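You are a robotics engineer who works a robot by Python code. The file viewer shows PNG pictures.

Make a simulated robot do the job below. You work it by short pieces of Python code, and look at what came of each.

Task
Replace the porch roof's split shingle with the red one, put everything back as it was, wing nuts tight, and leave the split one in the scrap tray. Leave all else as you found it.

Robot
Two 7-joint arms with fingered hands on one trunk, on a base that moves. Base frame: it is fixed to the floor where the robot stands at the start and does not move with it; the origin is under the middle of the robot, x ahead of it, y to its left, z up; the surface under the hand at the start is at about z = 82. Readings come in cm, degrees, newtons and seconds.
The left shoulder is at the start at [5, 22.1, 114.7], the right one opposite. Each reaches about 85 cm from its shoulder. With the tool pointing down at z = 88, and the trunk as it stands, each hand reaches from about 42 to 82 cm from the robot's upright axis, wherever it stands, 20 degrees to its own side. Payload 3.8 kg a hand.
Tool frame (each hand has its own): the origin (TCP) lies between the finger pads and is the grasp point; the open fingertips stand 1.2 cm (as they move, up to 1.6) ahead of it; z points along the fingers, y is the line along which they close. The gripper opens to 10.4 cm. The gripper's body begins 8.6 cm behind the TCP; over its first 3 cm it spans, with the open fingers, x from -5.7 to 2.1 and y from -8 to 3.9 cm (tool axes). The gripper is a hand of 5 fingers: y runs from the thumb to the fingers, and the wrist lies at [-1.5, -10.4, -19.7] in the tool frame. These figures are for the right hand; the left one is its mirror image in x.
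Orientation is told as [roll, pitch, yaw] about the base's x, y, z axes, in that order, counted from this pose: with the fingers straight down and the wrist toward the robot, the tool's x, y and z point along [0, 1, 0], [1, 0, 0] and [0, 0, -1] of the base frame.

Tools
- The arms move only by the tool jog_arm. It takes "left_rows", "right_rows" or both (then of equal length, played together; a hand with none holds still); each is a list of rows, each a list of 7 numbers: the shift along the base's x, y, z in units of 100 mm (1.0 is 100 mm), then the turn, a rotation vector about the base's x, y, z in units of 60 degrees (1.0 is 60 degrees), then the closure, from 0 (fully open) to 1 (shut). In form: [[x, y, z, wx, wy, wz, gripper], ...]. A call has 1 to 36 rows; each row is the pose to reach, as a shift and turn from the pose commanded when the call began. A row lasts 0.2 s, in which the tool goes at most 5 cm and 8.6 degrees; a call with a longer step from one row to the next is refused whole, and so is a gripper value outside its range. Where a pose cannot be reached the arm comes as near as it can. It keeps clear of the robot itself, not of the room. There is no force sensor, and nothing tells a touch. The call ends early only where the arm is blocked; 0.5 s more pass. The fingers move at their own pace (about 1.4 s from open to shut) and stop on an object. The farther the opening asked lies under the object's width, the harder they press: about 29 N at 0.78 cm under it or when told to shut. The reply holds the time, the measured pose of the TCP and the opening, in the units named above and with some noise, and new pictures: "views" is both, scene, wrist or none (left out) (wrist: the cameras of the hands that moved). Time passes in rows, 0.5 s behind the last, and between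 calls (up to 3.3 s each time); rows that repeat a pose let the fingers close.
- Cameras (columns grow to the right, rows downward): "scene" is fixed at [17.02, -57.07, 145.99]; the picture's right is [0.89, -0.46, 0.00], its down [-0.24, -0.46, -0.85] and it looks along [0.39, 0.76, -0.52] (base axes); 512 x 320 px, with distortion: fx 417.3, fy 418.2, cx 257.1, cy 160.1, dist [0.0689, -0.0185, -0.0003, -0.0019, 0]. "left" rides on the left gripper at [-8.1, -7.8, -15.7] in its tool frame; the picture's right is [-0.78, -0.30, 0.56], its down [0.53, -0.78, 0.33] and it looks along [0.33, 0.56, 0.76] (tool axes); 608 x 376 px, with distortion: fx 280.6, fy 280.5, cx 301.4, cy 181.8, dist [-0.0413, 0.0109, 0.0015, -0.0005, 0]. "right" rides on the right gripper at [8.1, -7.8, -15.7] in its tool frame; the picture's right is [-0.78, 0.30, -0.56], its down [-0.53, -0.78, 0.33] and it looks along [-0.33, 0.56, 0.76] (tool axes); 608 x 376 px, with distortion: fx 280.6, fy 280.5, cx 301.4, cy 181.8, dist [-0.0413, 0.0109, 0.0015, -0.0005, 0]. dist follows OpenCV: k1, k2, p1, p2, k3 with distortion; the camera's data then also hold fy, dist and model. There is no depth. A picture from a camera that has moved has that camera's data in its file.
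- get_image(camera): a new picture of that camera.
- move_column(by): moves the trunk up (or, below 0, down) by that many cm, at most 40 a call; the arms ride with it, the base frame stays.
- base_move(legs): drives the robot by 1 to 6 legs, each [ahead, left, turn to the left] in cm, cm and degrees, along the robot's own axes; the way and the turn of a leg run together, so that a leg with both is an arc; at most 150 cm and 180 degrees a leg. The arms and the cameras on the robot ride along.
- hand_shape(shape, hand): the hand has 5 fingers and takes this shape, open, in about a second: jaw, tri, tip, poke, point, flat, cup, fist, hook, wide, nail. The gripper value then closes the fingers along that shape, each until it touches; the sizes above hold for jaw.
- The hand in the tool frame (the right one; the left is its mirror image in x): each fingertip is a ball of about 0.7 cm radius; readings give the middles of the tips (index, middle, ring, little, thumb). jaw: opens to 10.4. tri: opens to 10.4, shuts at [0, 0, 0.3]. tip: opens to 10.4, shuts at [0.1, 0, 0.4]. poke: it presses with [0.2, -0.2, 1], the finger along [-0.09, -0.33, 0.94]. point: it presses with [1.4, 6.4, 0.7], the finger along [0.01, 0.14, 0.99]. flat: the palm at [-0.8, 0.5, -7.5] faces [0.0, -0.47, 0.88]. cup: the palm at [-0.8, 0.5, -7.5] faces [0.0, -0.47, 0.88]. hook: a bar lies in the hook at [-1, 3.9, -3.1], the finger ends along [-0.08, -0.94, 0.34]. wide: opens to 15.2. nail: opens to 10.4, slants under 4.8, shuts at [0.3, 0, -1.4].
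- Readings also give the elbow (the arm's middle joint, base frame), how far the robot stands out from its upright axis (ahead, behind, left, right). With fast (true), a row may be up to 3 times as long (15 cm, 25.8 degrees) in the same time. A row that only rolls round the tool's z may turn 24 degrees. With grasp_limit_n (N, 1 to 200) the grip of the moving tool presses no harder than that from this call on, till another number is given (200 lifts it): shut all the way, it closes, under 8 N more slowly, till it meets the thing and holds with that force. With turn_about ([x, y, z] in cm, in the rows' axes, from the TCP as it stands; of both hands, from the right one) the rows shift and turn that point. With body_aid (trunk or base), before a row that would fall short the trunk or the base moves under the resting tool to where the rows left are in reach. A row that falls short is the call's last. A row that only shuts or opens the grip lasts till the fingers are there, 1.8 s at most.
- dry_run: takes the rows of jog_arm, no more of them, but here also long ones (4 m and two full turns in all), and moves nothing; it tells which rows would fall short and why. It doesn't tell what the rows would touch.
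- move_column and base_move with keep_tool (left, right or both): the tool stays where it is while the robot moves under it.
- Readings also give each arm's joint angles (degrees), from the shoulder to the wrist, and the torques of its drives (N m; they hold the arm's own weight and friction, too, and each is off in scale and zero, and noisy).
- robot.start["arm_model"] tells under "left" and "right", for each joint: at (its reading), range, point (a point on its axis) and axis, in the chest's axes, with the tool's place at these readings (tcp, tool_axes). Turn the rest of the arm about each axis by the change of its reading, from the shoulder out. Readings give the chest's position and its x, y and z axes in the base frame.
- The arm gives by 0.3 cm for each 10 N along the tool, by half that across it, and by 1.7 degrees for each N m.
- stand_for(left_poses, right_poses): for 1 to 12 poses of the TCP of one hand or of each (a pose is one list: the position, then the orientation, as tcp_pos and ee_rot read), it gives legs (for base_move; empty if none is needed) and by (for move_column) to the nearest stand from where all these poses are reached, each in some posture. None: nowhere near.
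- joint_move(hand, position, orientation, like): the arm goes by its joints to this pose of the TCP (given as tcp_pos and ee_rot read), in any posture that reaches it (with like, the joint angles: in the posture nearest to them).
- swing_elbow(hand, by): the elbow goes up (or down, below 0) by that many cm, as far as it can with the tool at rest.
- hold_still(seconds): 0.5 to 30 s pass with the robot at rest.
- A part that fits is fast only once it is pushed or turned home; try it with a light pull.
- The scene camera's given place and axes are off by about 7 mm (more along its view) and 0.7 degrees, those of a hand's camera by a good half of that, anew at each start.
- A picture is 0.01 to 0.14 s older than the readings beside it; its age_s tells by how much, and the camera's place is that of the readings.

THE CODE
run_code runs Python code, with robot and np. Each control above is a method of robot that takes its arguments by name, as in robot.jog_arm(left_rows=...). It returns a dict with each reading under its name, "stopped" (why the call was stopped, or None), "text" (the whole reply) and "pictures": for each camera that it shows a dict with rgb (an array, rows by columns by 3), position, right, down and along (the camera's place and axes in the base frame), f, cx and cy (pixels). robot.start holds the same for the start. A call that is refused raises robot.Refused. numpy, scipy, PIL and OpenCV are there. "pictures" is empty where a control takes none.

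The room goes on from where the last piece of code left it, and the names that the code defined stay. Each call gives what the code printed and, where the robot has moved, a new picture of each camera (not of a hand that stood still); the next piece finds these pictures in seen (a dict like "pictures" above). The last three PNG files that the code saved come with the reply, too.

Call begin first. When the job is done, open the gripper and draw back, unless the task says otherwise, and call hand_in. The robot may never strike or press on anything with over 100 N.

Request:
begin()

```text
The code runs in /workdir/runs/start0.
time: 0.0
left_tcp_pos: [43.95, 33.22, 109.09]
left_ee_rot: [0.1, 0.1, 0.0]
left_grip_width: 10.37
left_shape: jaw
left_fingertips: [[-0.55, 5.84, 0.34], [1.09, 5.93, 0.38], [2.78, 5.99, 0.03], [4.32, 5.81, -1.86], [0.03, -5.94, 0.24]]
left_joint angles: [43.6, 51.0, 7.4, 124.9, 58.6, -114.9, 24.7]
left_joint torques: [9.55, 7.17, 3.63, 2.13, -0.36, 0.66, -0.06]
left_elbow: [17.67, 45.1, 101.68]
right_tcp_pos: [47.36, -15.87, 101.6]
right_ee_rot: [0.0, 0.1, -0.1]
right_grip_width: 10.35
right_shape: jaw
right_fingertips: [[0.55, 5.75, 0.29], [-1.09, 5.94, 0.4], [-2.8, 5.84, 0.02], [-4.31, 5.66, -1.87], [0.03, -5.9, 0.12]]
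right_joint angles: [50.2, 30.6, -23.8, 127.3, 33.5, -114.9, 40.2]
right_joint torques: [11.08, 1.95, 4.67, 2.09, -0.36, 0.61, -0.03]
right_elbow: [24.38, -35.96, 97.5]
trunk travel left (down, up): [-22.5, 23.1]
robot x, y, heading: [0.11, 0.16, -0.2]
stands out: [55.0, 31.6, 52.9, 43.1]
chest position: [1.18, 0.0, 115.11]
chest axes: [[0.99, 0.0, -0.1411], [0.0, 1.0, -0.0001], [0.1411, 0.0001, 0.99]]
at 0 s; pictures: scene, right, left
```

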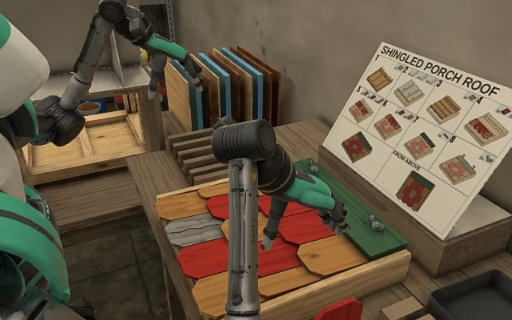

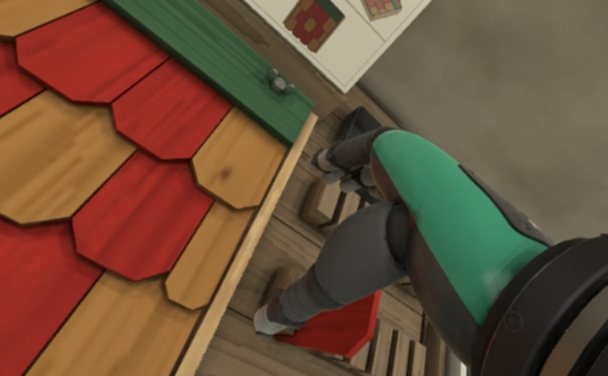

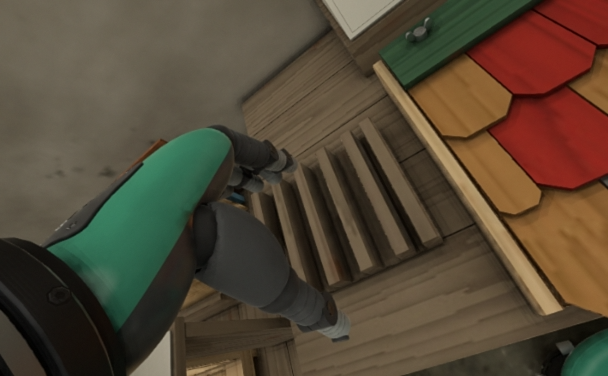

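```python
from PIL import Image
import cv2, json
print(robot.start.keys())
print(robot.start['arm_model'])
for k,p in robot.start['pictures'].items():
    print(k,{a:b for a,b in p.items() if a!='rgb'})
def save(p,name,crop=None,s=3):
    im=p['rgb'] if isinstance(p,dict) else p
    if crop is not None:
        im=im[crop[1]:crop[3],crop[0]:crop[2]]
    im=cv2.resize(im,None,fx=s,fy=s,interpolation=cv2.INTER_CUBIC)
    Image.fromarray(im).save(name)
P0=robot.start['pictures']
save(P0['scene'],'s0.png')
save(P0['scene'],'s0b.png',(310,30,512,250),5)
```

```text
dict_keys(['stopped', 'text', 'time', 'left_tcp_pos', 'left_ee_rot', 'left_grip_width', 'left_shape', 'left_fingertips', 'left_joint angles', 'left_joint torques', 'left_elbow', 'right_tcp_pos', 'right_ee_rot', 'right_grip_width', 'right_shape', 'right_fingertips', 'right_joint angles', 'right_joint torques', 'right_elbow', 'trunk travel left (down, up)', 'robot x, y, heading', 'stands out', 'chest position', 'chest axes', 'pictures', 'arm_model'])
{'left': {'at': [43.62, 51.01, 7.44, 124.93, 58.59, -114.94, 24.66], 'range': [[-66.0, 170.0], [-23.0, 147.0], [-147.0, 147.0], [2.0, 144.0], [-164.0, 164.0], [-115.0, 115.0], [-172.0, 172.0]], 'point': [[3.97, 15.2, 0.02], [3.97, 22.1, 0.02], [7.77, 28.91, -3.96], [18.56, 45.04, -11.03], [23.68, 43.1, -1.6], [29.99, 34.66, 18.05], [33.89, 34.66, 14.17]], 'axis': [[0.0, -1.0, -0.0001], [0.7237, 0.0, 0.6901], [-0.4341, -0.7773, 0.4553], [0.6256, -0.6238, -0.4685], [-0.2829, 0.3783, -0.8814], [-0.2945, -0.9088, -0.2956], [-0.7085, 0.0, 0.7058]], 'slides': [False, False, False, False, False, False, False], 'tcp': [43.12, 33.16, 0.0], 'tool_axes': [[0.0001, 1.0, 0.0], [0.99, -0.0001, 0.1411], [0.1411, 0.0, -0.99]]}, 'right': {'at': [50.15, 30.65, -23.81, 127.33, 33.46, -114.88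, 40.18], 'range': [[-66.0, 170.0], [-23.0, 147.0], [-147.0, 147.0], [2.0, 144.0], [-164.0, 164.0], [-115.0, 115.0], [-172.0, 172.0]], 'point': [[3.97, -15.21, 0.02], [3.97, -22.12, 0.02], [9.76, -26.58, -4.81], [25.46, -35.97, -14.38], [30.36, -30.41, -6.39], [34.62, -17.35, 11.19], [38.52, -17.35, 7.31]], 'axis': [[0.0, -1.0, -0.0001], [-0.6406, 0.0, -0.7679], [0.6606, -0.5097, -0.5511], [-0.0994, -0.7871, 0.6088], [0.1911, 0.5853, 0.788], [0.4554, -0.764, 0.4571], [0.7085, 0.0001, -0.7057]], 'slides': [False, False, False, False, False, False, False], 'tcp': [47.74, -15.85, -6.87], 'tool_axes': [[0.0, 1.0, 0.0001], [0.99, 0.0, 0.1411], [0.1411, 0.0001, -0.99]]}}
scene {'position': array([ 17.02, -57.07, 145.99]), 'right': array([ 0.8895, -0.457 ,  0.    ]), 'down': array([-0.2374, -0.462 , -0.8545]), 'along': array([ 0.3905,  0.76  , -0.5194]), 'f': 417.3, 'cx': 257.1, 'cy': 160.1, 'fy': 418.2, 'dist': array([ 0.0689, -0.0185, -0.0003, -0.0019,  0.    ]), 'model': 'radial', 'age_s': 0.047}
right {'position': array([ 39.75,  -7.78, 117.53]), 'right': array([ 0.2959, -0.7762,  0.5567]), 'down': array([-0.7772, -0.5345, -0.3322]), 'along': array([ 0.5554, -0.3344, -0.7614]), 'f': 280.6, 'cx': 301.4, 'cy': 181.8, 'fy': 280.5, 'dist': array([-0.0413,  0.0109,  0.0015, -0.0005,  0.    ]), 'model': 'radial', 'age_s': 0.023}
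left {'position': array([ 36.08,  25.2 , 124.89]), 'right': array([-0.2955, -0.7767, -0.5562]), 'down': array([-0.7773,  0.534 , -0.3328]), 'along': array([ 0.5555,  0.3339, -0.7615]), 'f': 280.6, 'cx': 301.4, 'cy': 181.8, 'fy': 280.5, 'dist': array([-0.0413,  0.0109,  0.0015, -0.0005,  0.    ]), 'model': 'radial', 'age_s': 0.034}
at 0 s; pictures: s0.png, s0b.png
```

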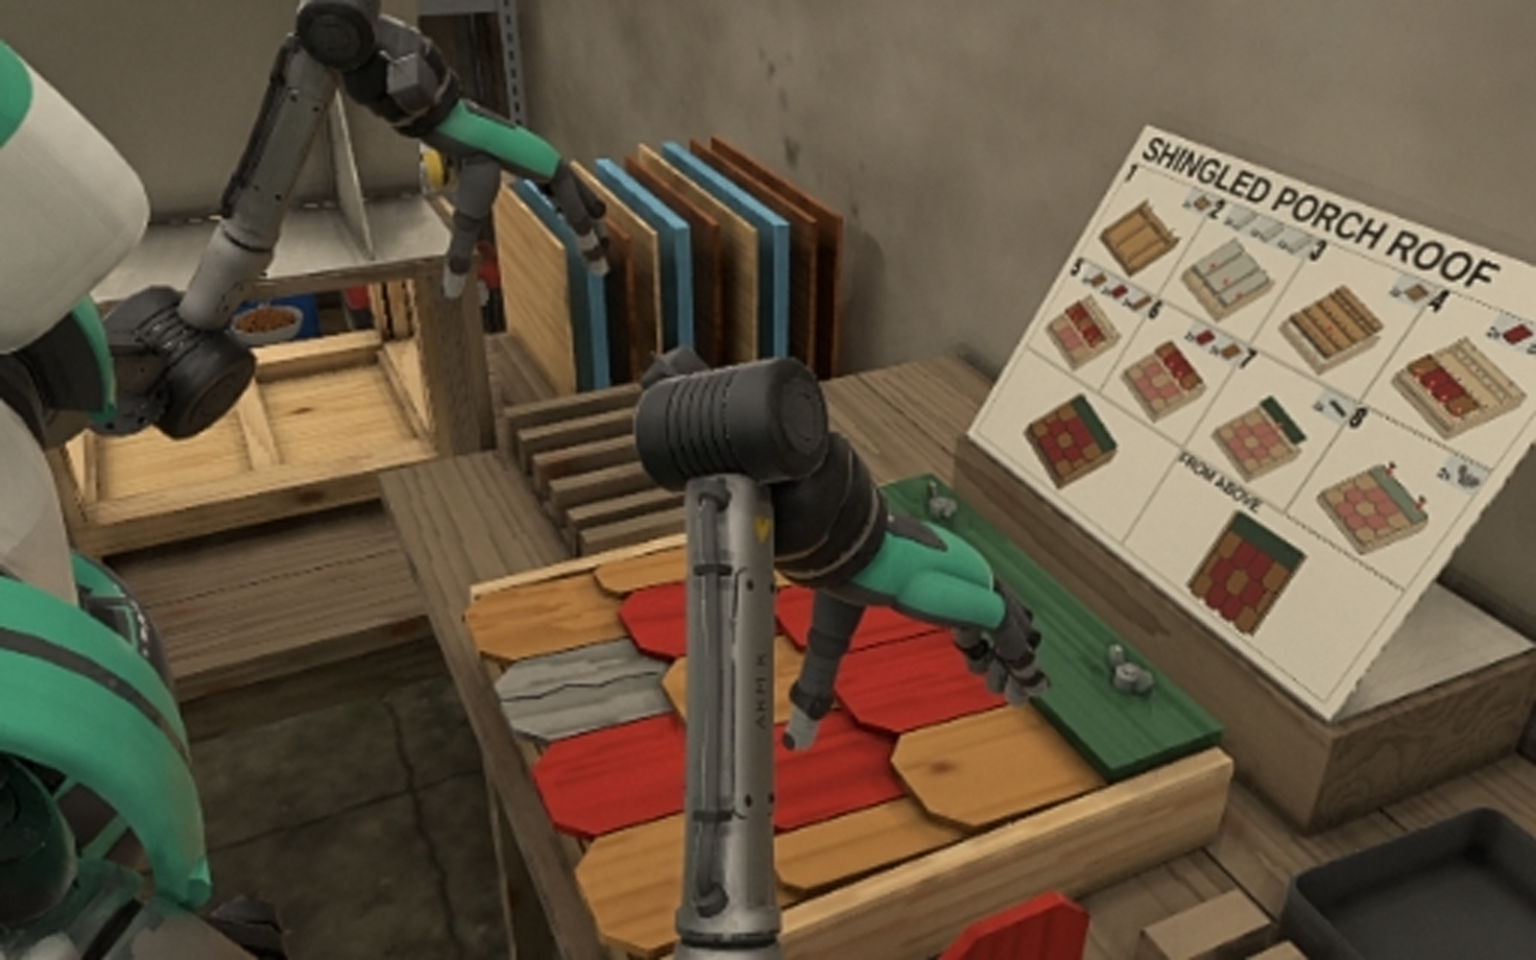

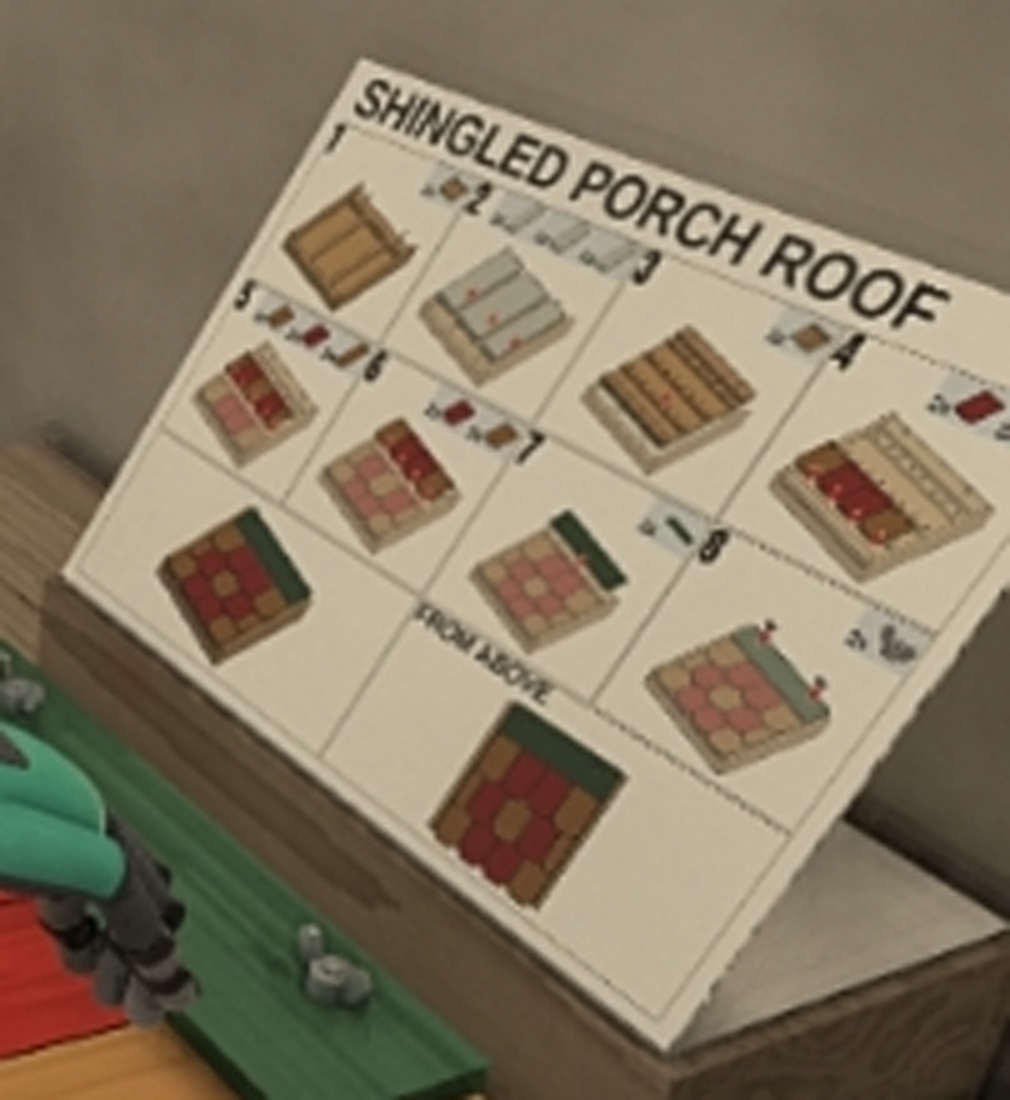

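```python
import pickle
from scipy.spatial.transform import Rotation as Rot
R0=np.array([[0,1,0],[1,0,0],[0,0,-1.]]).T
def rpy2R(r): return Rot.from_euler('xyz',r,degrees=True).as_matrix()@R0
def R2rpy(R): return Rot.from_matrix(R@R0.T).as_euler('xyz',degrees=True)
ST={'last':robot.start}
GR={'left':0.0,'right':0.0}
CMD={h:(np.array(robot.start[h+'_tcp_pos']),rpy2R(robot.start[h+'_ee_rot'])) for h in('left','right')}
PICS={}
for k,p in P0.items(): PICS[k+'0']=p
def upd(r):
    if 'right_tcp_pos' in r or 'left_tcp_pos' in r:
        d=dict(ST['last']); d.update(r); ST['last']=d
    if r.get('stopped'): print('STOPPED:',r['stopped'])
    return r
def pose(h):
    r=ST['last']; return np.array(r[h+'_tcp_pos'],float),rpy2R(r[h+'_ee_rot'])
def show(h):
    r=ST['last']; print(h,'t',r['time'],r[h+'_tcp_pos'],r[h+'_ee_rot'],'w',r[h+'_grip_width'],'q',r[h+'_joint angles'],'elb',r[h+'_elbow'])
def mkrows(p0,Ra,wps,g0,step=4.0,astep=7.5):
    rows=[];pc=p0.copy();Rc=Ra.copy();gc=g0
    for (p,R,g) in wps:
        p=pc if p is None else np.array(p,float); R=Rc if R is None else R; g=gc if g is None else g
        rv=Rot.from_matrix(R@Rc.T).as_rotvec()
        n=max(1,int(np.ceil(max(np.linalg.norm(p-pc)/step,np.degrees(np.linalg.norm(rv))/astep))))
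        for i in range(1,n+1):
            pi=pc+(p-pc)*i/n; Ri=Rot.from_rotvec(rv*i/n).as_matrix()@Rc
            rows.append(list((pi-p0)/10)+list(np.degrees(Rot.from_matrix(Ri@Ra.T).as_rotvec())/60)+[float(g)])
        pc,Rc,gc=p,R,g
    return [[float(v) for v in r] for r in rows],pc,Rc,gc
def dry(h,p,R):
    p0,Ra=pose(h)
    rows,_,_,_=mkrows(p0,Ra,[(p,R,None)],GR[h],step=8,astep=15)
    r=robot.dry_run(**{h+'_rows':rows}); return r['text']
print(dry('right',[47,-25,118],rpy2R([0,0,0])))
print(dry('right',[50,-25,118],rpy2R([0,-25,0])))
print(dry('right',[50,-25,118],rpy2R([0,25,0])))
print(dry('right',[50,-15,95],rpy2R([0,0,90])))
print(dry('right',[50,-15,95],rpy2R([0,0,-90])))
```

```text
every row is in reach
right fingertips at the last pose, as now bent (base frame): [[52.8, -24.4, 117.8], [52.9, -26.1, 117.7], [53.0, -27.8, 118.1], [52.8, -29.3, 120.0], [41.1, -25.0, 117.9]]
every row is in reach
right fingertips at the last pose, as now bent (base frame): [[55.4, -24.4, 120.3], [55.6, -26.1, 120.2], [55.4, -27.8, 120.6], [54.4, -29.3, 122.2], [44.8, -25.0, 115.4]]
every row is in reach
right fingertips at the last pose, as now bent (base frame): [[55.2, -24.4, 115.4], [55.2, -26.1, 115.3], [55.4, -27.8, 115.6], [56.0, -29.3, 117.4], [44.6, -25.0, 120.4]]
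every row is in reach
right fingertips at the last pose, as now bent (base frame): [[49.4, -9.2, 94.8], [51.1, -9.1, 94.7], [52.8, -9.1, 95.1], [54.3, -9.3, 97.0], [50.1, -20.9, 94.9]]
every row is in reach
right fingertips at the last pose, as now bent (base frame): [[50.7, -20.8, 94.8], [49.0, -20.9, 94.7], [47.3, -20.9, 95.1], [45.8, -20.7, 97.0], [50.0, -9.1, 94.9]]
at 0 s; pictures: scene
```

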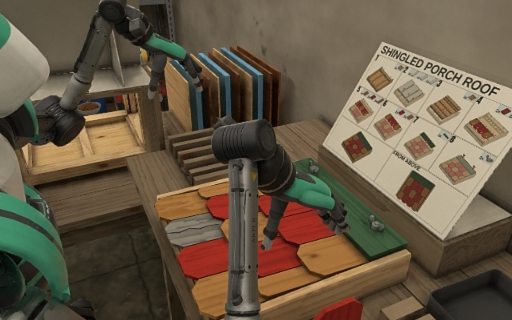

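```python
def sync(h): CMD[h]=pose(h)
def go(h,wps,views='none',step=4.0,astep=7.5,hold=0,quiet=False,**kw):
    """wps: list of (p,R,g)"""
    if isinstance(wps,tuple): wps=[wps]
    p0,Ra=CMD[h]
    rows,pc,Rc,gc=mkrows(p0,Ra,wps,GR[h],step,astep)
    rows+= [rows[-1]]*hold
    base=np.zeros(3);Rb=np.eye(3)
    r=None
    while rows:
        ch,rows=rows[:36],rows[36:]
        out=[]
        for w in ch:
            Rw=Rot.from_rotvec(np.radians(np.array(w[3:6])*60)).as_matrix()
            out.append([float(v) for v in list(np.array(w[:3])-base)+list(np.degrees(Rot.from_matrix(Rw@Rb.T).as_rotvec())/60)+[w[6]]])
        a={h+'_rows':out}
        if views!='none' and not rows: a['views']=views
        r=upd(robot.jog_arm(**a,**kw))
        GR[h]=ch[-1][6]
        base=np.array(ch[-1][:3]);Rb=Rot.from_rotvec(np.radians(np.array(ch[-1][3:6])*60)).as_matrix()
        if r.get('stopped'):
            print(r['text'][:600]); sync(h); show(h); return r
    CMD[h]=(pc,Rc)
    pm,Rm=pose(h)
    e=pm-pc; ea=np.degrees(Rot.from_matrix(Rm@Rc.T).as_rotvec())
    if not quiet or np.linalg.norm(e)>0.5:
        show(h); print('   err',e.round(2),ea.round(1))
    return r
def snap(cam,name=None):
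    r=upd(robot.get_image(camera=cam)); p=r['pictures'][cam]
    if cam!='scene': p['tcp']=pose(cam)
    if name: PICS[name]=p
    return p
def Kof(p): return np.array([[p['f'],0,p['cx']],[0,p['fy'],p['cy']],[0,0,1.]])
def Rof(p):
    M=np.array([p['right'],p['down'],p['along']]).T
    u,s,vt=np.linalg.svd(M); return u@vt
def ray(p,uv):
    n=cv2.undistortPoints(np.array([[uv]],float),Kof(p),p['dist'])[0,0]
    d=Rof(p)@np.array([n[0],n[1],1.]); return np.array(p['position'],float),d/np.linalg.norm(d)
def onz(p,uv,z):
    o,d=ray(p,uv); return o+d*(z-o[2])/d[2]
def onplane(p,uv,p0,n):
    o,d=ray(p,uv); return o+d*((np.array(p0)-o)@n)/(d@n)
def proj(p,X):
    X=np.atleast_2d(np.array(X,float)); Xc=(X-p['position'])@Rof(p)
    uv,_=cv2.projectPoints(Xc,np.zeros(3),np.zeros(3),Kof(p),p['dist']); return uv[:,0]
def tri(obs):
    A=np.zeros((3,3));b=np.zeros(3);rs=[]
    for p,uv in obs:
        if isinstance(p,str): p=PICS[p]
        o,d=ray(p,uv);M=np.eye(3)-np.outer(d,d);A+=M;b+=M@o;rs.append((o,M))
    X=np.linalg.solve(A,b)
    return X.round(2),[round(float(np.linalg.norm(M@(X-o))),2) for o,M in rs]
r=go('right',([47,-15.9,112],None,None))
r=go('right',([48,-42,115],None,None))
p=snap('right','r1'); s=snap('scene','s1')
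print(r['text'])
save(p,'a.png',s=2); save(s,'b.png',s=3)
```

```text
right t 1.1 [47.06, -15.97, 111.82] [-0.1, 0.2, -0.1] w 10.38 q [78.5, 40.7, -36.2, 120.1, 57.7, -115.2, 52.1] elb [27.58, -39.96, 109.05]
   err [ 0.06 -0.07 -0.18] [-0.1  0.1  0. ]
right t 3.1 [47.95, -41.97, 115.07] [0.1, 0.1, 0.0] w 10.38 q [74.3, 78.2, -28.5, 101.6, 80.3, -93.4, 17.1] elb [12.77, -50.44, 114.28]
   err [-0.05  0.03  0.07] [ 0.1 -0.   0.1]
time: 3.1
left_tcp_pos: [43.9, 33.18, 108.97]
left_ee_rot: [0.1, 0.1, 0.0]
left_grip_width: 10.37
left_shape: jaw
left_fingertips: [[-0.55, 5.84, 0.34], [1.09, 5.93, 0.38], [2.78, 5.99, 0.03], [4.32, 5.81, -1.86], [0.03, -5.94, 0.24]]
left_joint angles: [43.2, 51.0, 7.5, 125.0, 58.4, -114.8, 24.6]
left_joint torques: [10.08, 7.81, 3.98, 1.81, -0.36, 0.65, -0.07]
left_elbow: [17.89, 44.65, 101.93]
right_tcp_pos: [47.95, -41.97, 115.07]
right_ee_rot: [0.1, 0.1, 0.0]
right_grip_width: 10.38
right_shape: jaw
right_fingertips: [[0.55, 5.75, 0.29], [-1.09, 5.94, 0.4], [-2.8, 5.84, 0.02], [-4.31, 5.66, -1.87], [0.03, -5.9, 0.12]]
right_joint angles: [74.3, 78.2, -28.5, 101.6, 80.3, -93.4, 17.1]
right_joint torques: [8.9, 4.44, 6.67, 0.03, -0.25, 0.64, 0.0]
right_elbow: [12.77, -50.44, 114.28]
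right joints allow a turn about the tool's z of: [50.0, -80.0]
trunk travel left (down, up): [-22.5, 23.1]
robot x, y, heading: [0.11, 0.16, -0.2]
stands out: [55.7, 31.6, 52.8, 57.0]
chest position: [1.08, 0.14, 115.37]
chest axes: [[0.9902, 0.0, -0.1394], [0.0, 1.0, -0.0002], [0.1394, 0.0002, 0.9902]]
at 3 s; pictures: scene, right, a.png, b.png
```

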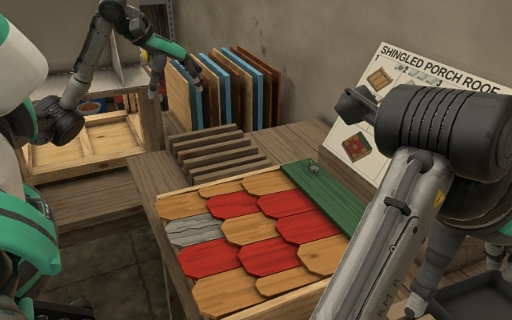

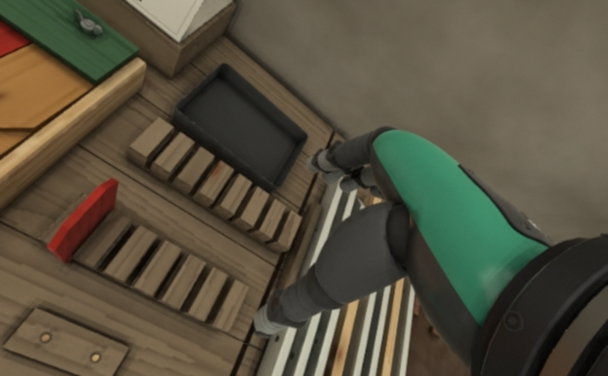

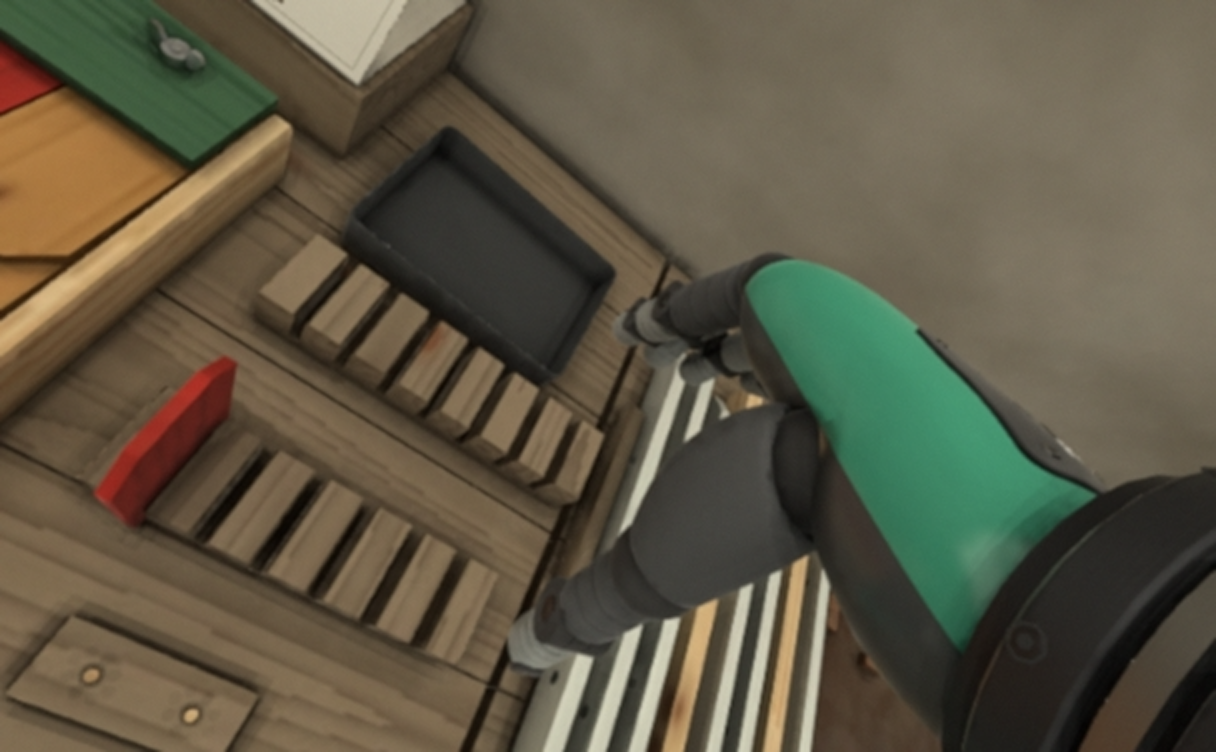

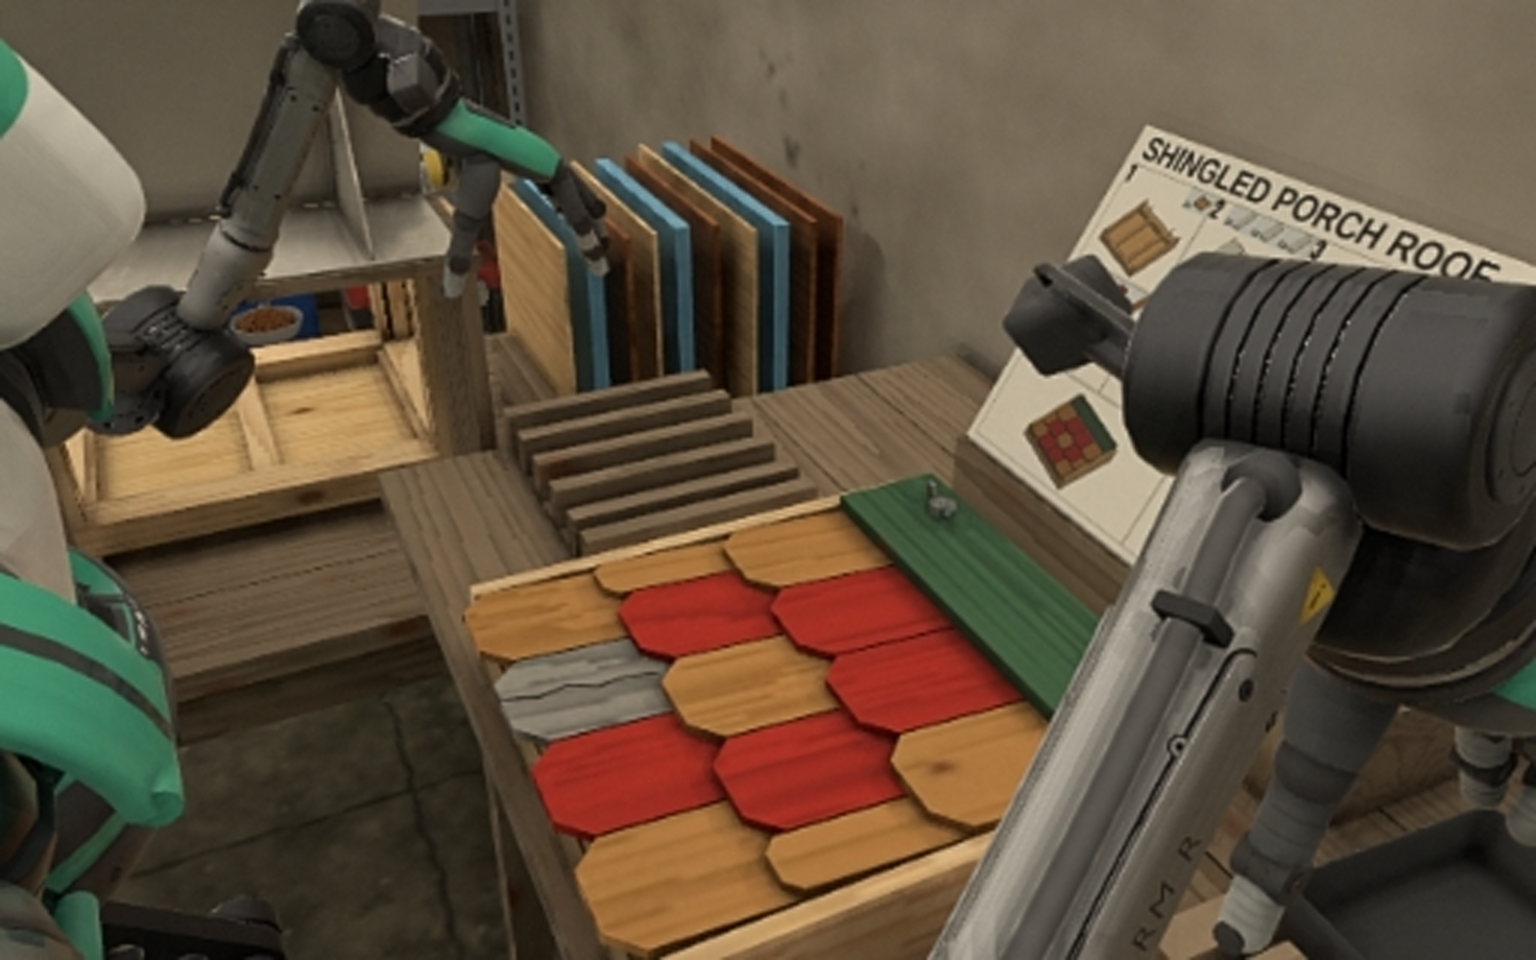

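```python
print('nutR',tri([('right0',(280,84)),('r1',(88,24)),('scene0',(376,225))]))
print('nutL',tri([('left0',(420,32)),('scene0',(313,168))]))
print('cap corner R near',tri([('right0',(292,146)),('r1',(97,82)),('scene0',(371,257))]))
print('cap corner R far',tri([('right0',(314,104)),('r1',(139,49)),('scene0',(407,243))]))
print('cap corner L near',tri([('left0',(403,83)),('scene0',(280.5,165))]))
print('cap corner L far',tri([('left0',(379,52)),('scene0',(310,158))]))
print('red top far',tri([('r1',(114,180)),('scene0',(354,297))]))
print('tray corner',tri([('r1',(224,65)),('scene0',(495,270))]))
print('frame near L',tri([('left0',(548,314)),('scene0',(157,195))]))
for n,uv in dict(peg1=(45,338),peg2=(95,357)).items(): print(n,onz(PICS['r1'],uv,83))
print(dry('right',[50,-5,112],rpy2R([0,15,0])))
print(dry('right',[50,-5,112],rpy2R([20,20,0])))
print(dry('right',[50,-5,112],rpy2R([0,0,30])))
```

```text
nutR (array([ 68.83, -11.  ,  92.34]), [0.29, 1.32, 1.54])
nutL (array([69.28, 13.57, 91.79]), [0.83, 0.83])
cap corner R near (array([ 62.98, -16.5 ,  90.68]), [0.18, 1.17, 1.31])
cap corner R far (array([ 71.44, -16.87,  91.24]), [0.28, 1.34, 1.47])
cap corner L near (array([63.82, 19.63, 90.94]), [1.0, 1.0])
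cap corner L far (array([72.23, 19.26, 90.85]), [0.87, 0.87])
red top far (array([ 49.63, -27.34,  97.96]), [1.5, 1.5])
tray corner (array([ 79.86, -28.28,  91.23]), [1.1, 1.1])
frame near L (array([33.05, 22.57, 89.22]), [0.81, 0.81])
peg1 [ 35.00949351 -30.89773518  83.        ]
peg2 [ 34.79153355 -36.94720084  83.        ]
every row is in reach
right fingertips at the last pose, as now bent (base frame): [[55.6, -4.4, 110.2], [55.7, -6.1, 110.1], [55.8, -7.8, 110.5], [56.1, -9.3, 112.4], [44.3, -5.0, 113.4]]
every row is in reach
right fingertips at the last pose, as now bent (base frame): [[55.5, -4.3, 110.0], [55.4, -5.9, 109.3], [55.3, -7.6, 109.1], [55.6, -9.7, 110.4], [44.5, -4.9, 113.9]]
every row is in reach
right fingertips at the last pose, as now bent (base frame): [[54.8, -1.6, 111.7], [55.8, -3.0, 111.6], [56.6, -4.5, 112.0], [57.2, -5.9, 113.9], [45.0, -8.0, 111.8]]
at 3 s; pictures: scene
```

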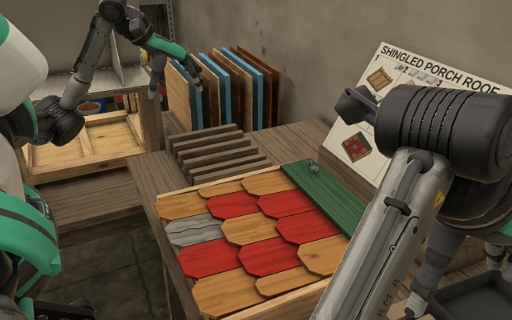

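```python
views=[('r2',[48,-25,115],[0,10,0]),('r3',[50,-5,112],[15,15,0]),('r4',[50,5,112],[10,10,25])]
for n,p_,o in views:
    print(dry('right',p_,rpy2R(o))[:200])
    r=go('right',(p_,rpy2R(o),None))
    p=snap('right',n); save(p,n+'.png',s=2)
```

```text
every row is in reach
right fingertips at the last pose, as now bent (base frame): [[53.8, -24.4, 113.7], [53.8, -26.1, 113.6], [53.9, -27.8, 114.0], [54.0, -29.3, 115.9], [42.3, -25.0, 115.8]]
right t 4.7 [47.98, -24.97, 115.09] [0.0, 9.6, -0.1] w 10.38 q [96.2, 56.5, -50.0, 105.9, 78.4, -108.3, 41.9] elb [23.23, -45.35, 116.18]
   err [-0.02  0.03  0.09] [-0.  -0.4 -0.1]
every row is in reach
right fingertips at the last pose, as now bent (base frame): [[55.6, -4.3, 110.4], [55.6, -5.9, 109.8], [55.6, -7.7, 109.8], [55.8, -9.6, 111.2], [44.3, -5.0, 113.4]]
right t 6.5 [50.02, -5.0, 112.11] [15.2, 15.1, 0.0] w 10.38 q [97.1, 33.7, -59.0, 99.0, 79.0, -99.1, 67.6] elb [30.64, -36.05, 115.99]
   err [0.02 0.   0.11] [ 0.2  0.1 -0.1]
every row is in reach
right fingertips at the last pose, as now bent (base frame): [[54.9, 8.0, 110.8], [55.6, 6.5, 110.4], [56.4, 5.0, 110.5], [57.2, 3.4, 112.1], [44.7, 2.6, 112.8]]
right t 7.7 [50.04, 5.12, 111.99] [9.9, 10.1, 25.1] w 10.38 q [99.3, 17.5, -61.7, 87.8, 77.1, -93.3, 45.8] elb [33.71, -28.61, 116.94]
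   err [ 0.04  0.12 -0.01] [-0.1  0.   0.1]
at 8 s; pictures: scene, right, r2.png, r3.png, r4.png
```

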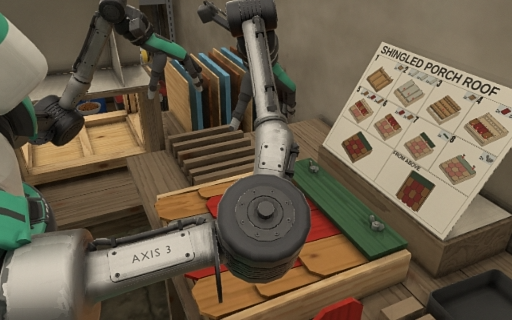

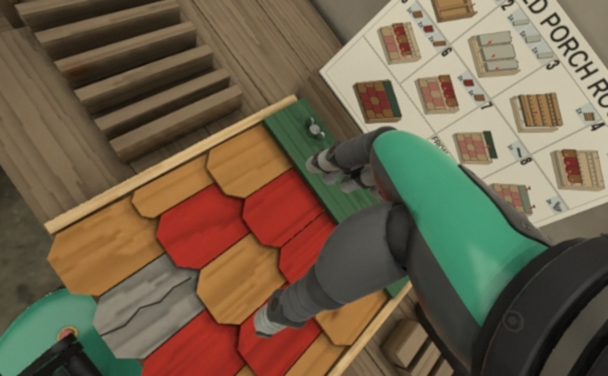

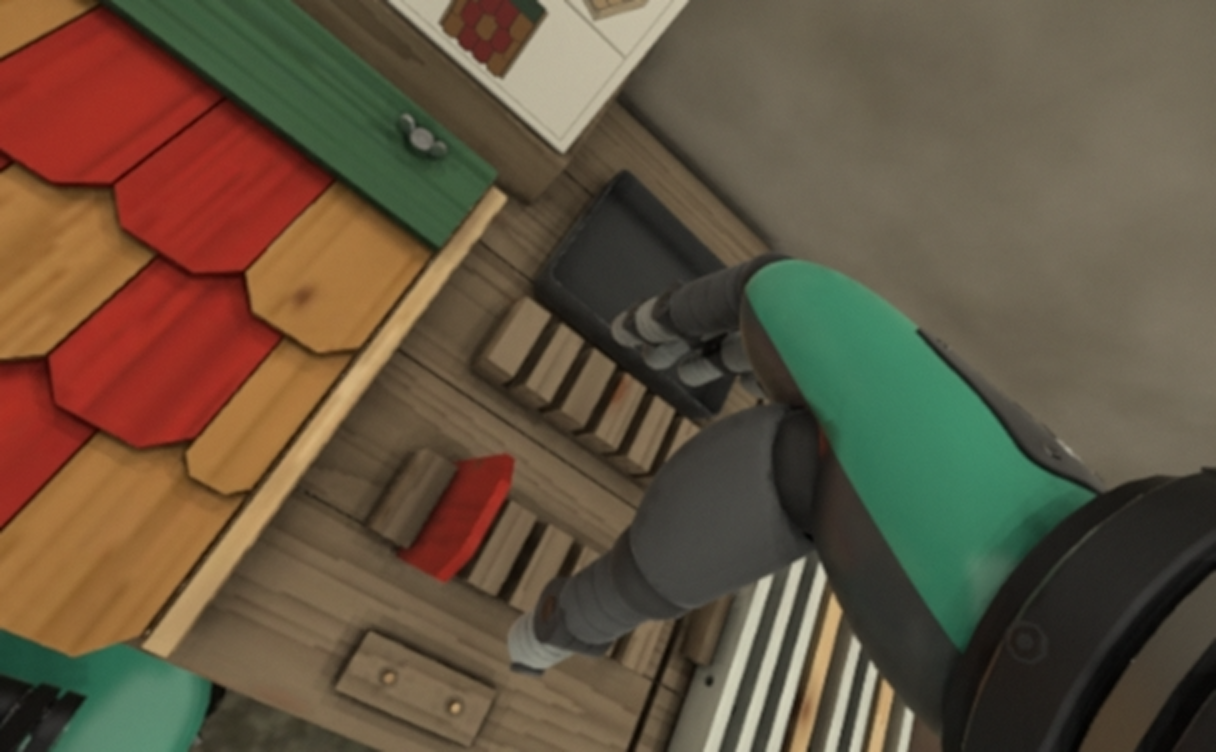

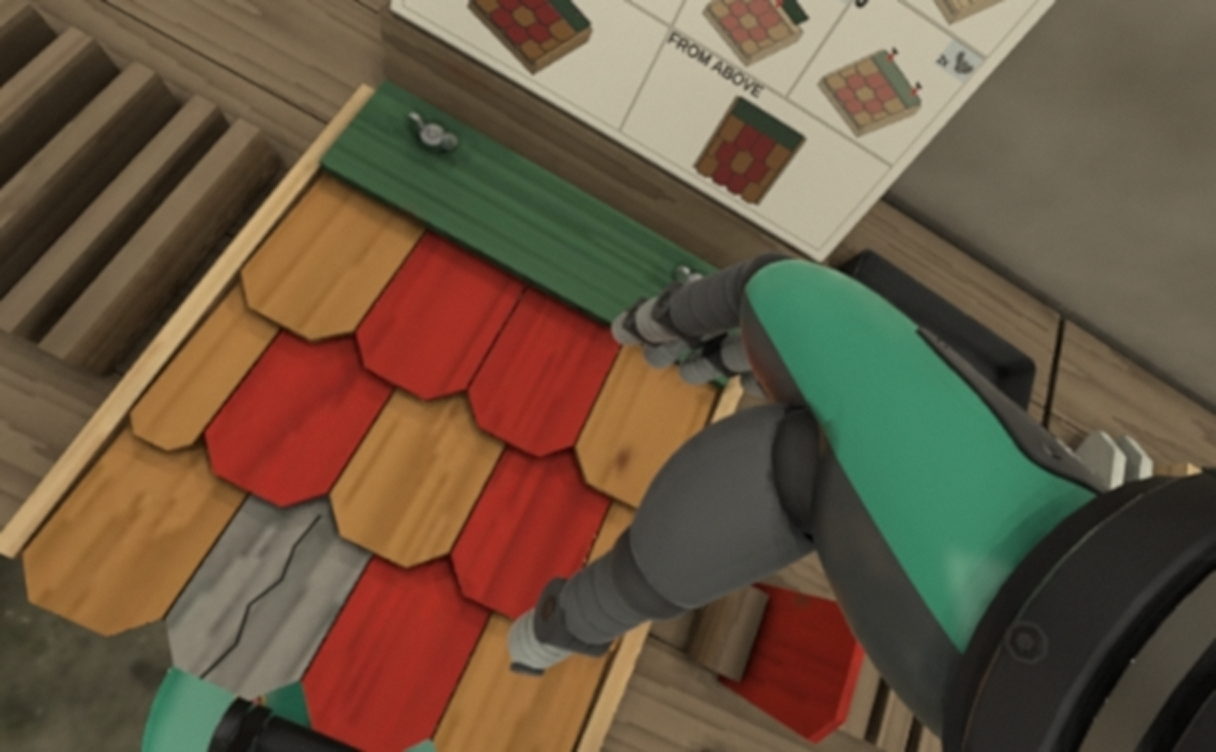

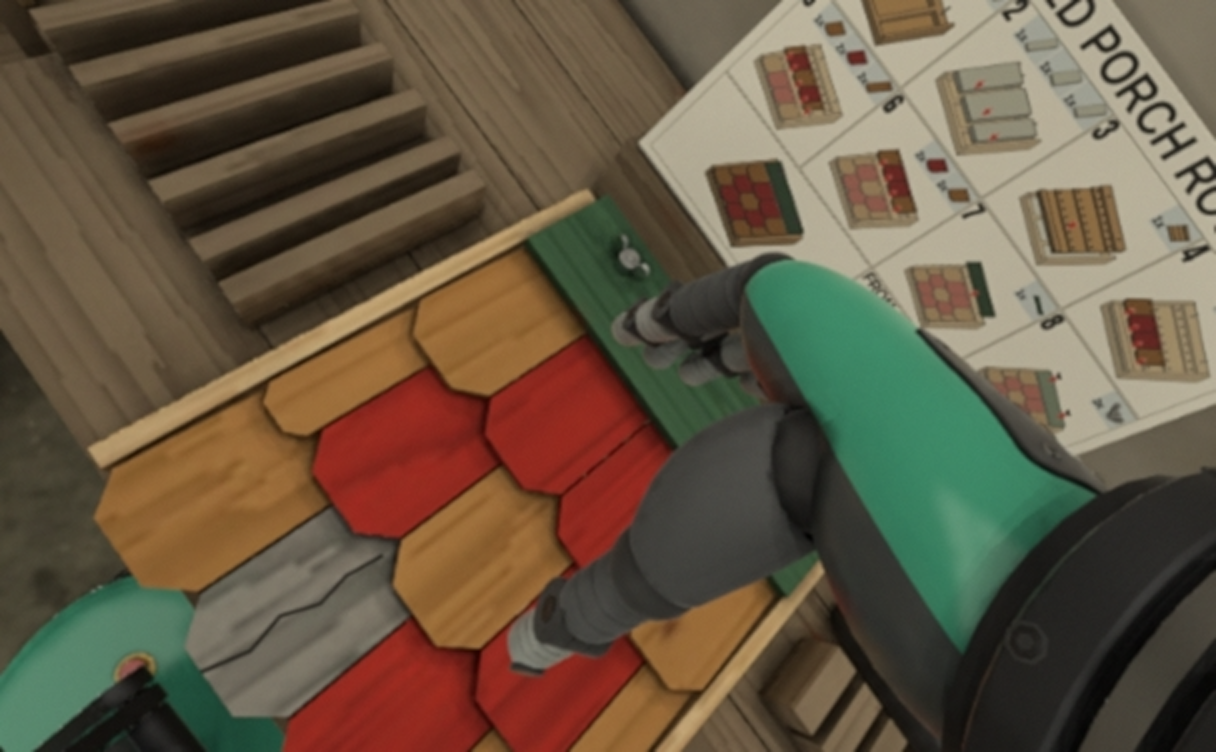

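```python
print(tri([('r2',(283,76)),('r3',(411,130)),('r1',(178,41))]), tri([('r3',(195,4)),('r4',(319,72))]))
views=[('r5',[60,-5,108],[0,-20,0]),('r6',[62,-18,110],[0,-20,5])]
for n,p_,o in views:
    print(dry('right',p_,rpy2R(o))[:200])
    r=go('right',(p_,rpy2R(o),None))
    p=snap('right',n); save(p,n+'.png',(0,0,420,280),s=3.5)
```

```text
(array([ 78.32, -20.62,  91.86]), [0.22, 0.32, 0.24]) (array([79.17, 20.87, 92.58]), [0.06, 0.06])
every row is in reach
right fingertips at the last pose, as now bent (base frame): [[65.6, -4.5, 109.8], [65.7, -6.2, 109.8], [65.5, -7.9, 110.1], [64.7, -9.4, 111.9], [54.5, -5.1, 105.9]]
right t 9.5 [60.07, -5.03, 108.06] [0.0, -20.3, 0.0] w 10.38 q [96.5, 33.5, -74.7, 105.8, 38.9, -83.4, 68.4] elb [31.16, -35.82, 114.9]
   err [ 0.07 -0.03  0.06] [ 0.  -0.3  0. ]
every row is in reach
right fingertips at the last pose, as now bent (base frame): [[67.5, -16.9, 111.7], [67.7, -18.5, 111.7], [67.8, -20.2, 112.0], [67.1, -21.8, 113.8], [56.5, -18.4, 107.9]]
right t 10.8 [62.1, -18.1, 110.14] [-0.1, -20.2, 5.1] w 10.38 q [95.2, 53.7, -68.8, 106.5, 51.5, -68.8, 49.1] elb [24.64, -43.97, 114.39]
   err [ 0.1  -0.1   0.14] [-0.1 -0.2  0.1]
at 11 s; pictures: scene, right, r5.png, r6.png
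```

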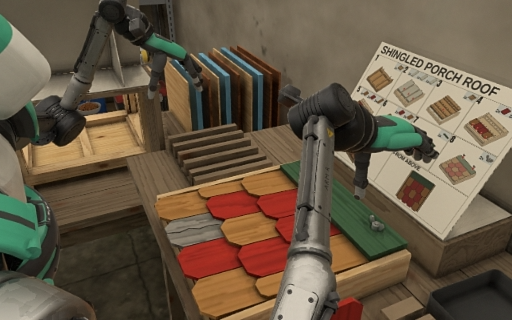

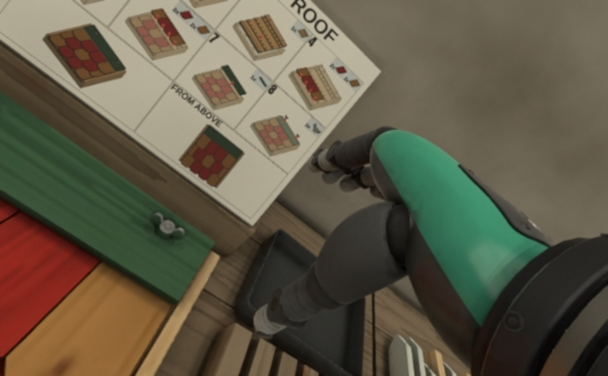

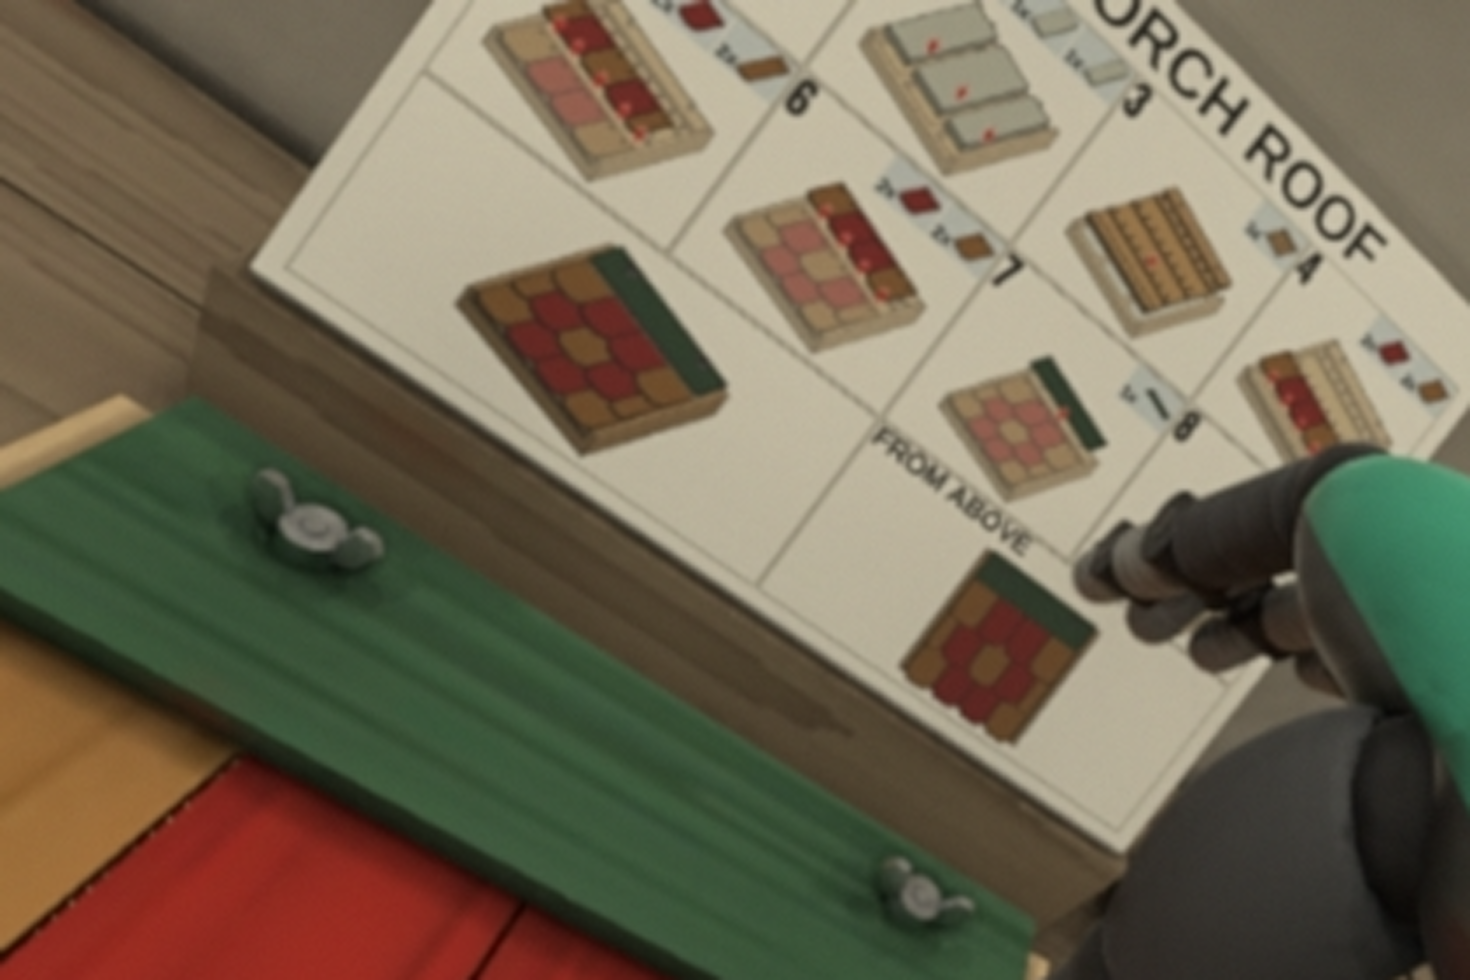

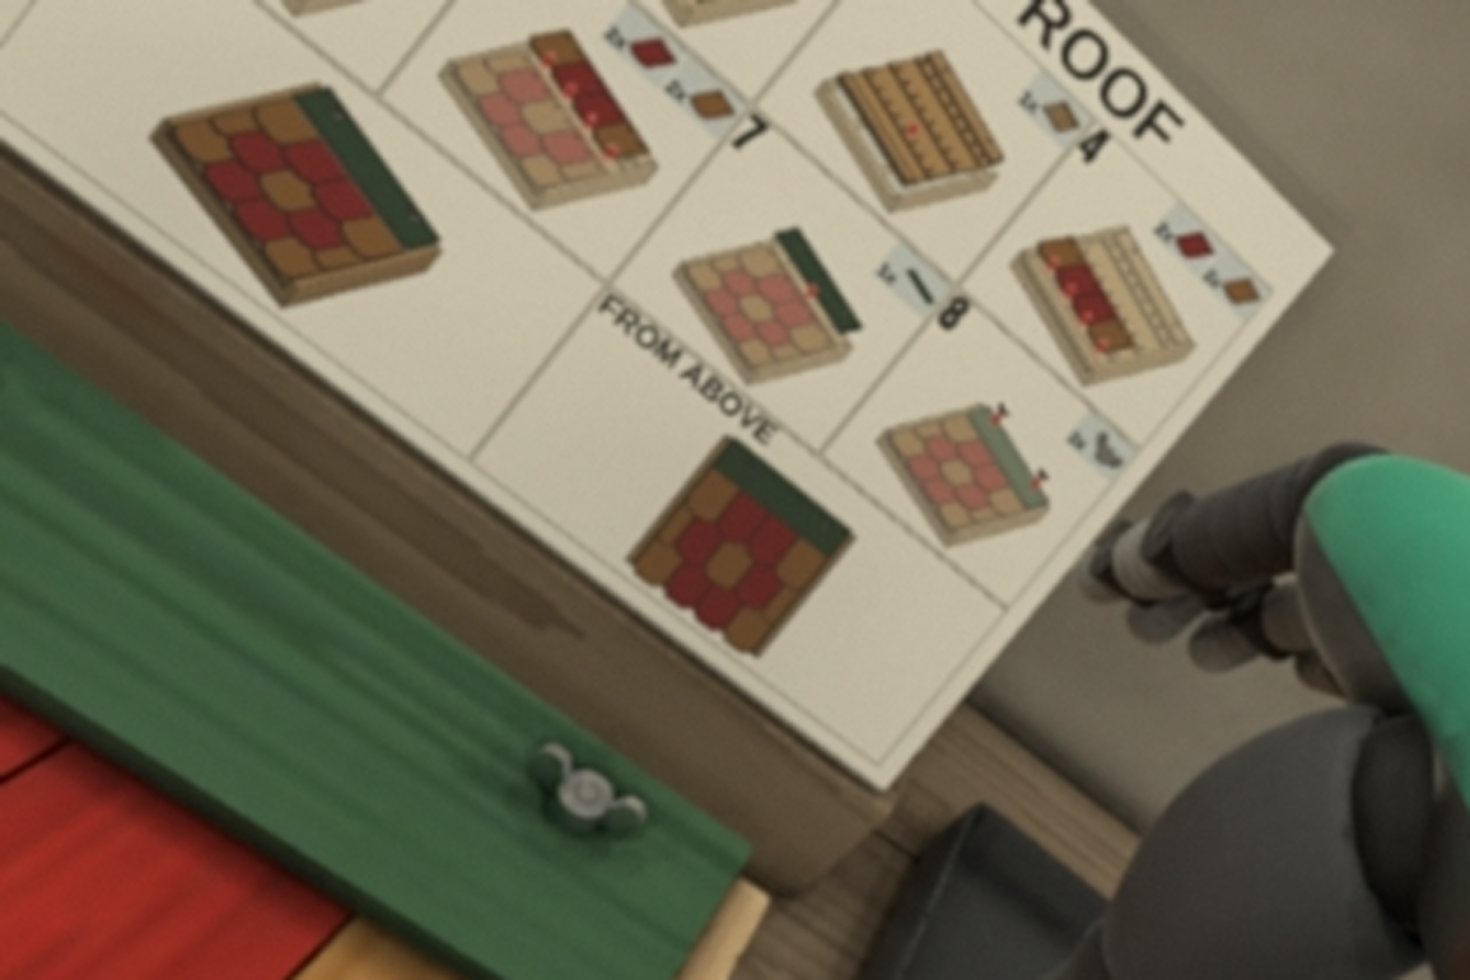

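```python
views=[('r7',[58,-10,108],[0,0,0]),('r8',[58,-8,108],[0,10,40]),('r9',[56,0,108],[-10,10,60]),('r10',[55,5,108],[20,0,20]),('r11',[52,-2,108],[25,-5,-20]),('r12',[48,-8,108],[10,-10,-40]),('r13',[45,-12,106],[0,-20,-10]),('r14',[42,-12,104],[0,-30,25])]
for n,p_,o in views:
    t=dry('right',p_,rpy2R(o))
    if not t.startswith('every'): print(n,t[:400]); continue
    r=go('right',(p_,rpy2R(o),None),hold=1)
    p=snap('right',n)
def sheet(names,fn,cols=2,s=1.25,crop=None):
    ims=[]
    for n in names:
        im=(PICS[n] if isinstance(n,str) else n)['rgb']
        if crop is not None: im=im[crop[1]:crop[3],crop[0]:crop[2]]
        ims.append(cv2.resize(im,None,fx=s,fy=s,interpolation=cv2.INTER_CUBIC))
    while len(ims)%cols: ims.append(np.zeros_like(ims[0]))
    Image.fromarray(np.vstack([np.hstack(ims[i:i+cols]) for i in range(0,len(ims),cols)])).save(fn)
ns=[v[0] for v in views if v[0] in PICS]
sheet(ns[:4],'a.png'); sheet(ns[4:],'b.png')
```

```text
right t 12.2 [58.09, -10.07, 108.17] [-0.2, -0.2, 0.1] w 10.38 q [99.4, 36.1, -70.5, 96.6, 61.6, -90.2, 55.3] elb [30.09, -36.87, 116.42]
   err [ 0.09 -0.07  0.17] [-0.2 -0.2  0.1]
right t 13.7 [58.07, -8.02, 107.95] [0.1, 10.0, 40.2] w 10.38 q [99.2, 29.9, -66.8, 79.2, 82.5, -86.7, 7.8] elb [31.74, -34.47, 116.49]
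   err [ 0.07 -0.02 -0.05] [0.1 0.1 0.2]
right t 15.2 [56.13, -0.07, 108.09] [-9.9, 10.0, 60.1] w 10.38 q [100.0, 20.5, -68.1, 80.6, 80.2, -85.1, -5.4] elb [33.24, -29.7, 117.21]
   err [ 0.13 -0.07  0.09] [0.  0.1 0.1]
right t 17.1 [55.15, 5.17, 108.09] [20.1, -0.2, 19.8] w 10.38 q [93.5, 25.8, -65.1, 92.5, 72.3, -73.8, 51.1] elb [32.62, -32.56, 113.75]
   err [0.15 0.17 0.09] [ 0.2 -0.2 -0.2]
right t 18.7 [51.98, -2.07, 108.0] [25.0, -5.5, -20.2] w 10.38 q [92.4, 36.4, -67.9, 118.4, 48.6, -91.7, 100.8] elb [30.2, -36.95, 114.09]
   err [-0.02 -0.07  0.  ] [-0.2 -0.5 -0.2]
right t 20.4 [47.97, -8.03, 108.07] [9.9, -10.1, -39.8] w 10.38 q [108.5, 32.7, -82.2, 119.5, 57.8, -115.1, 116.9] elb [30.68, -35.23, 120.23]
   err [-0.03 -0.03  0.07] [-0.1 -0.   0.2]
right t 21.7 [44.91, -11.97, 106.06] [0.2, -20.2, -10.1] w 10.38 q [116.7, 51.8, -93.3, 140.5, 49.3, -95.9, 95.8] elb [24.52, -43.25, 121.33]
   err [-0.09  0.03  0.06] [ 0.2 -0.2 -0. ]
r14 right hand would fall short: row 1, 2, 3 (row 1: joint 4 at its end (1 is at the shoulder); short by 0.7 cm and 6.0 degrees; the last pose is in reach with the trunk moved by 10.0 cm; with body_aid the robot looks for a place from which the rows are in reach)
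right fingertips at the last pose, as now bent (base frame): [[46.6, -9.3, 106.7], [47.4, -10.7, 106.6], [48.0, -12.4, 107.0], [47.6, -14.2,
at 22 s; pictures: scene, right, a.png, b.png
```

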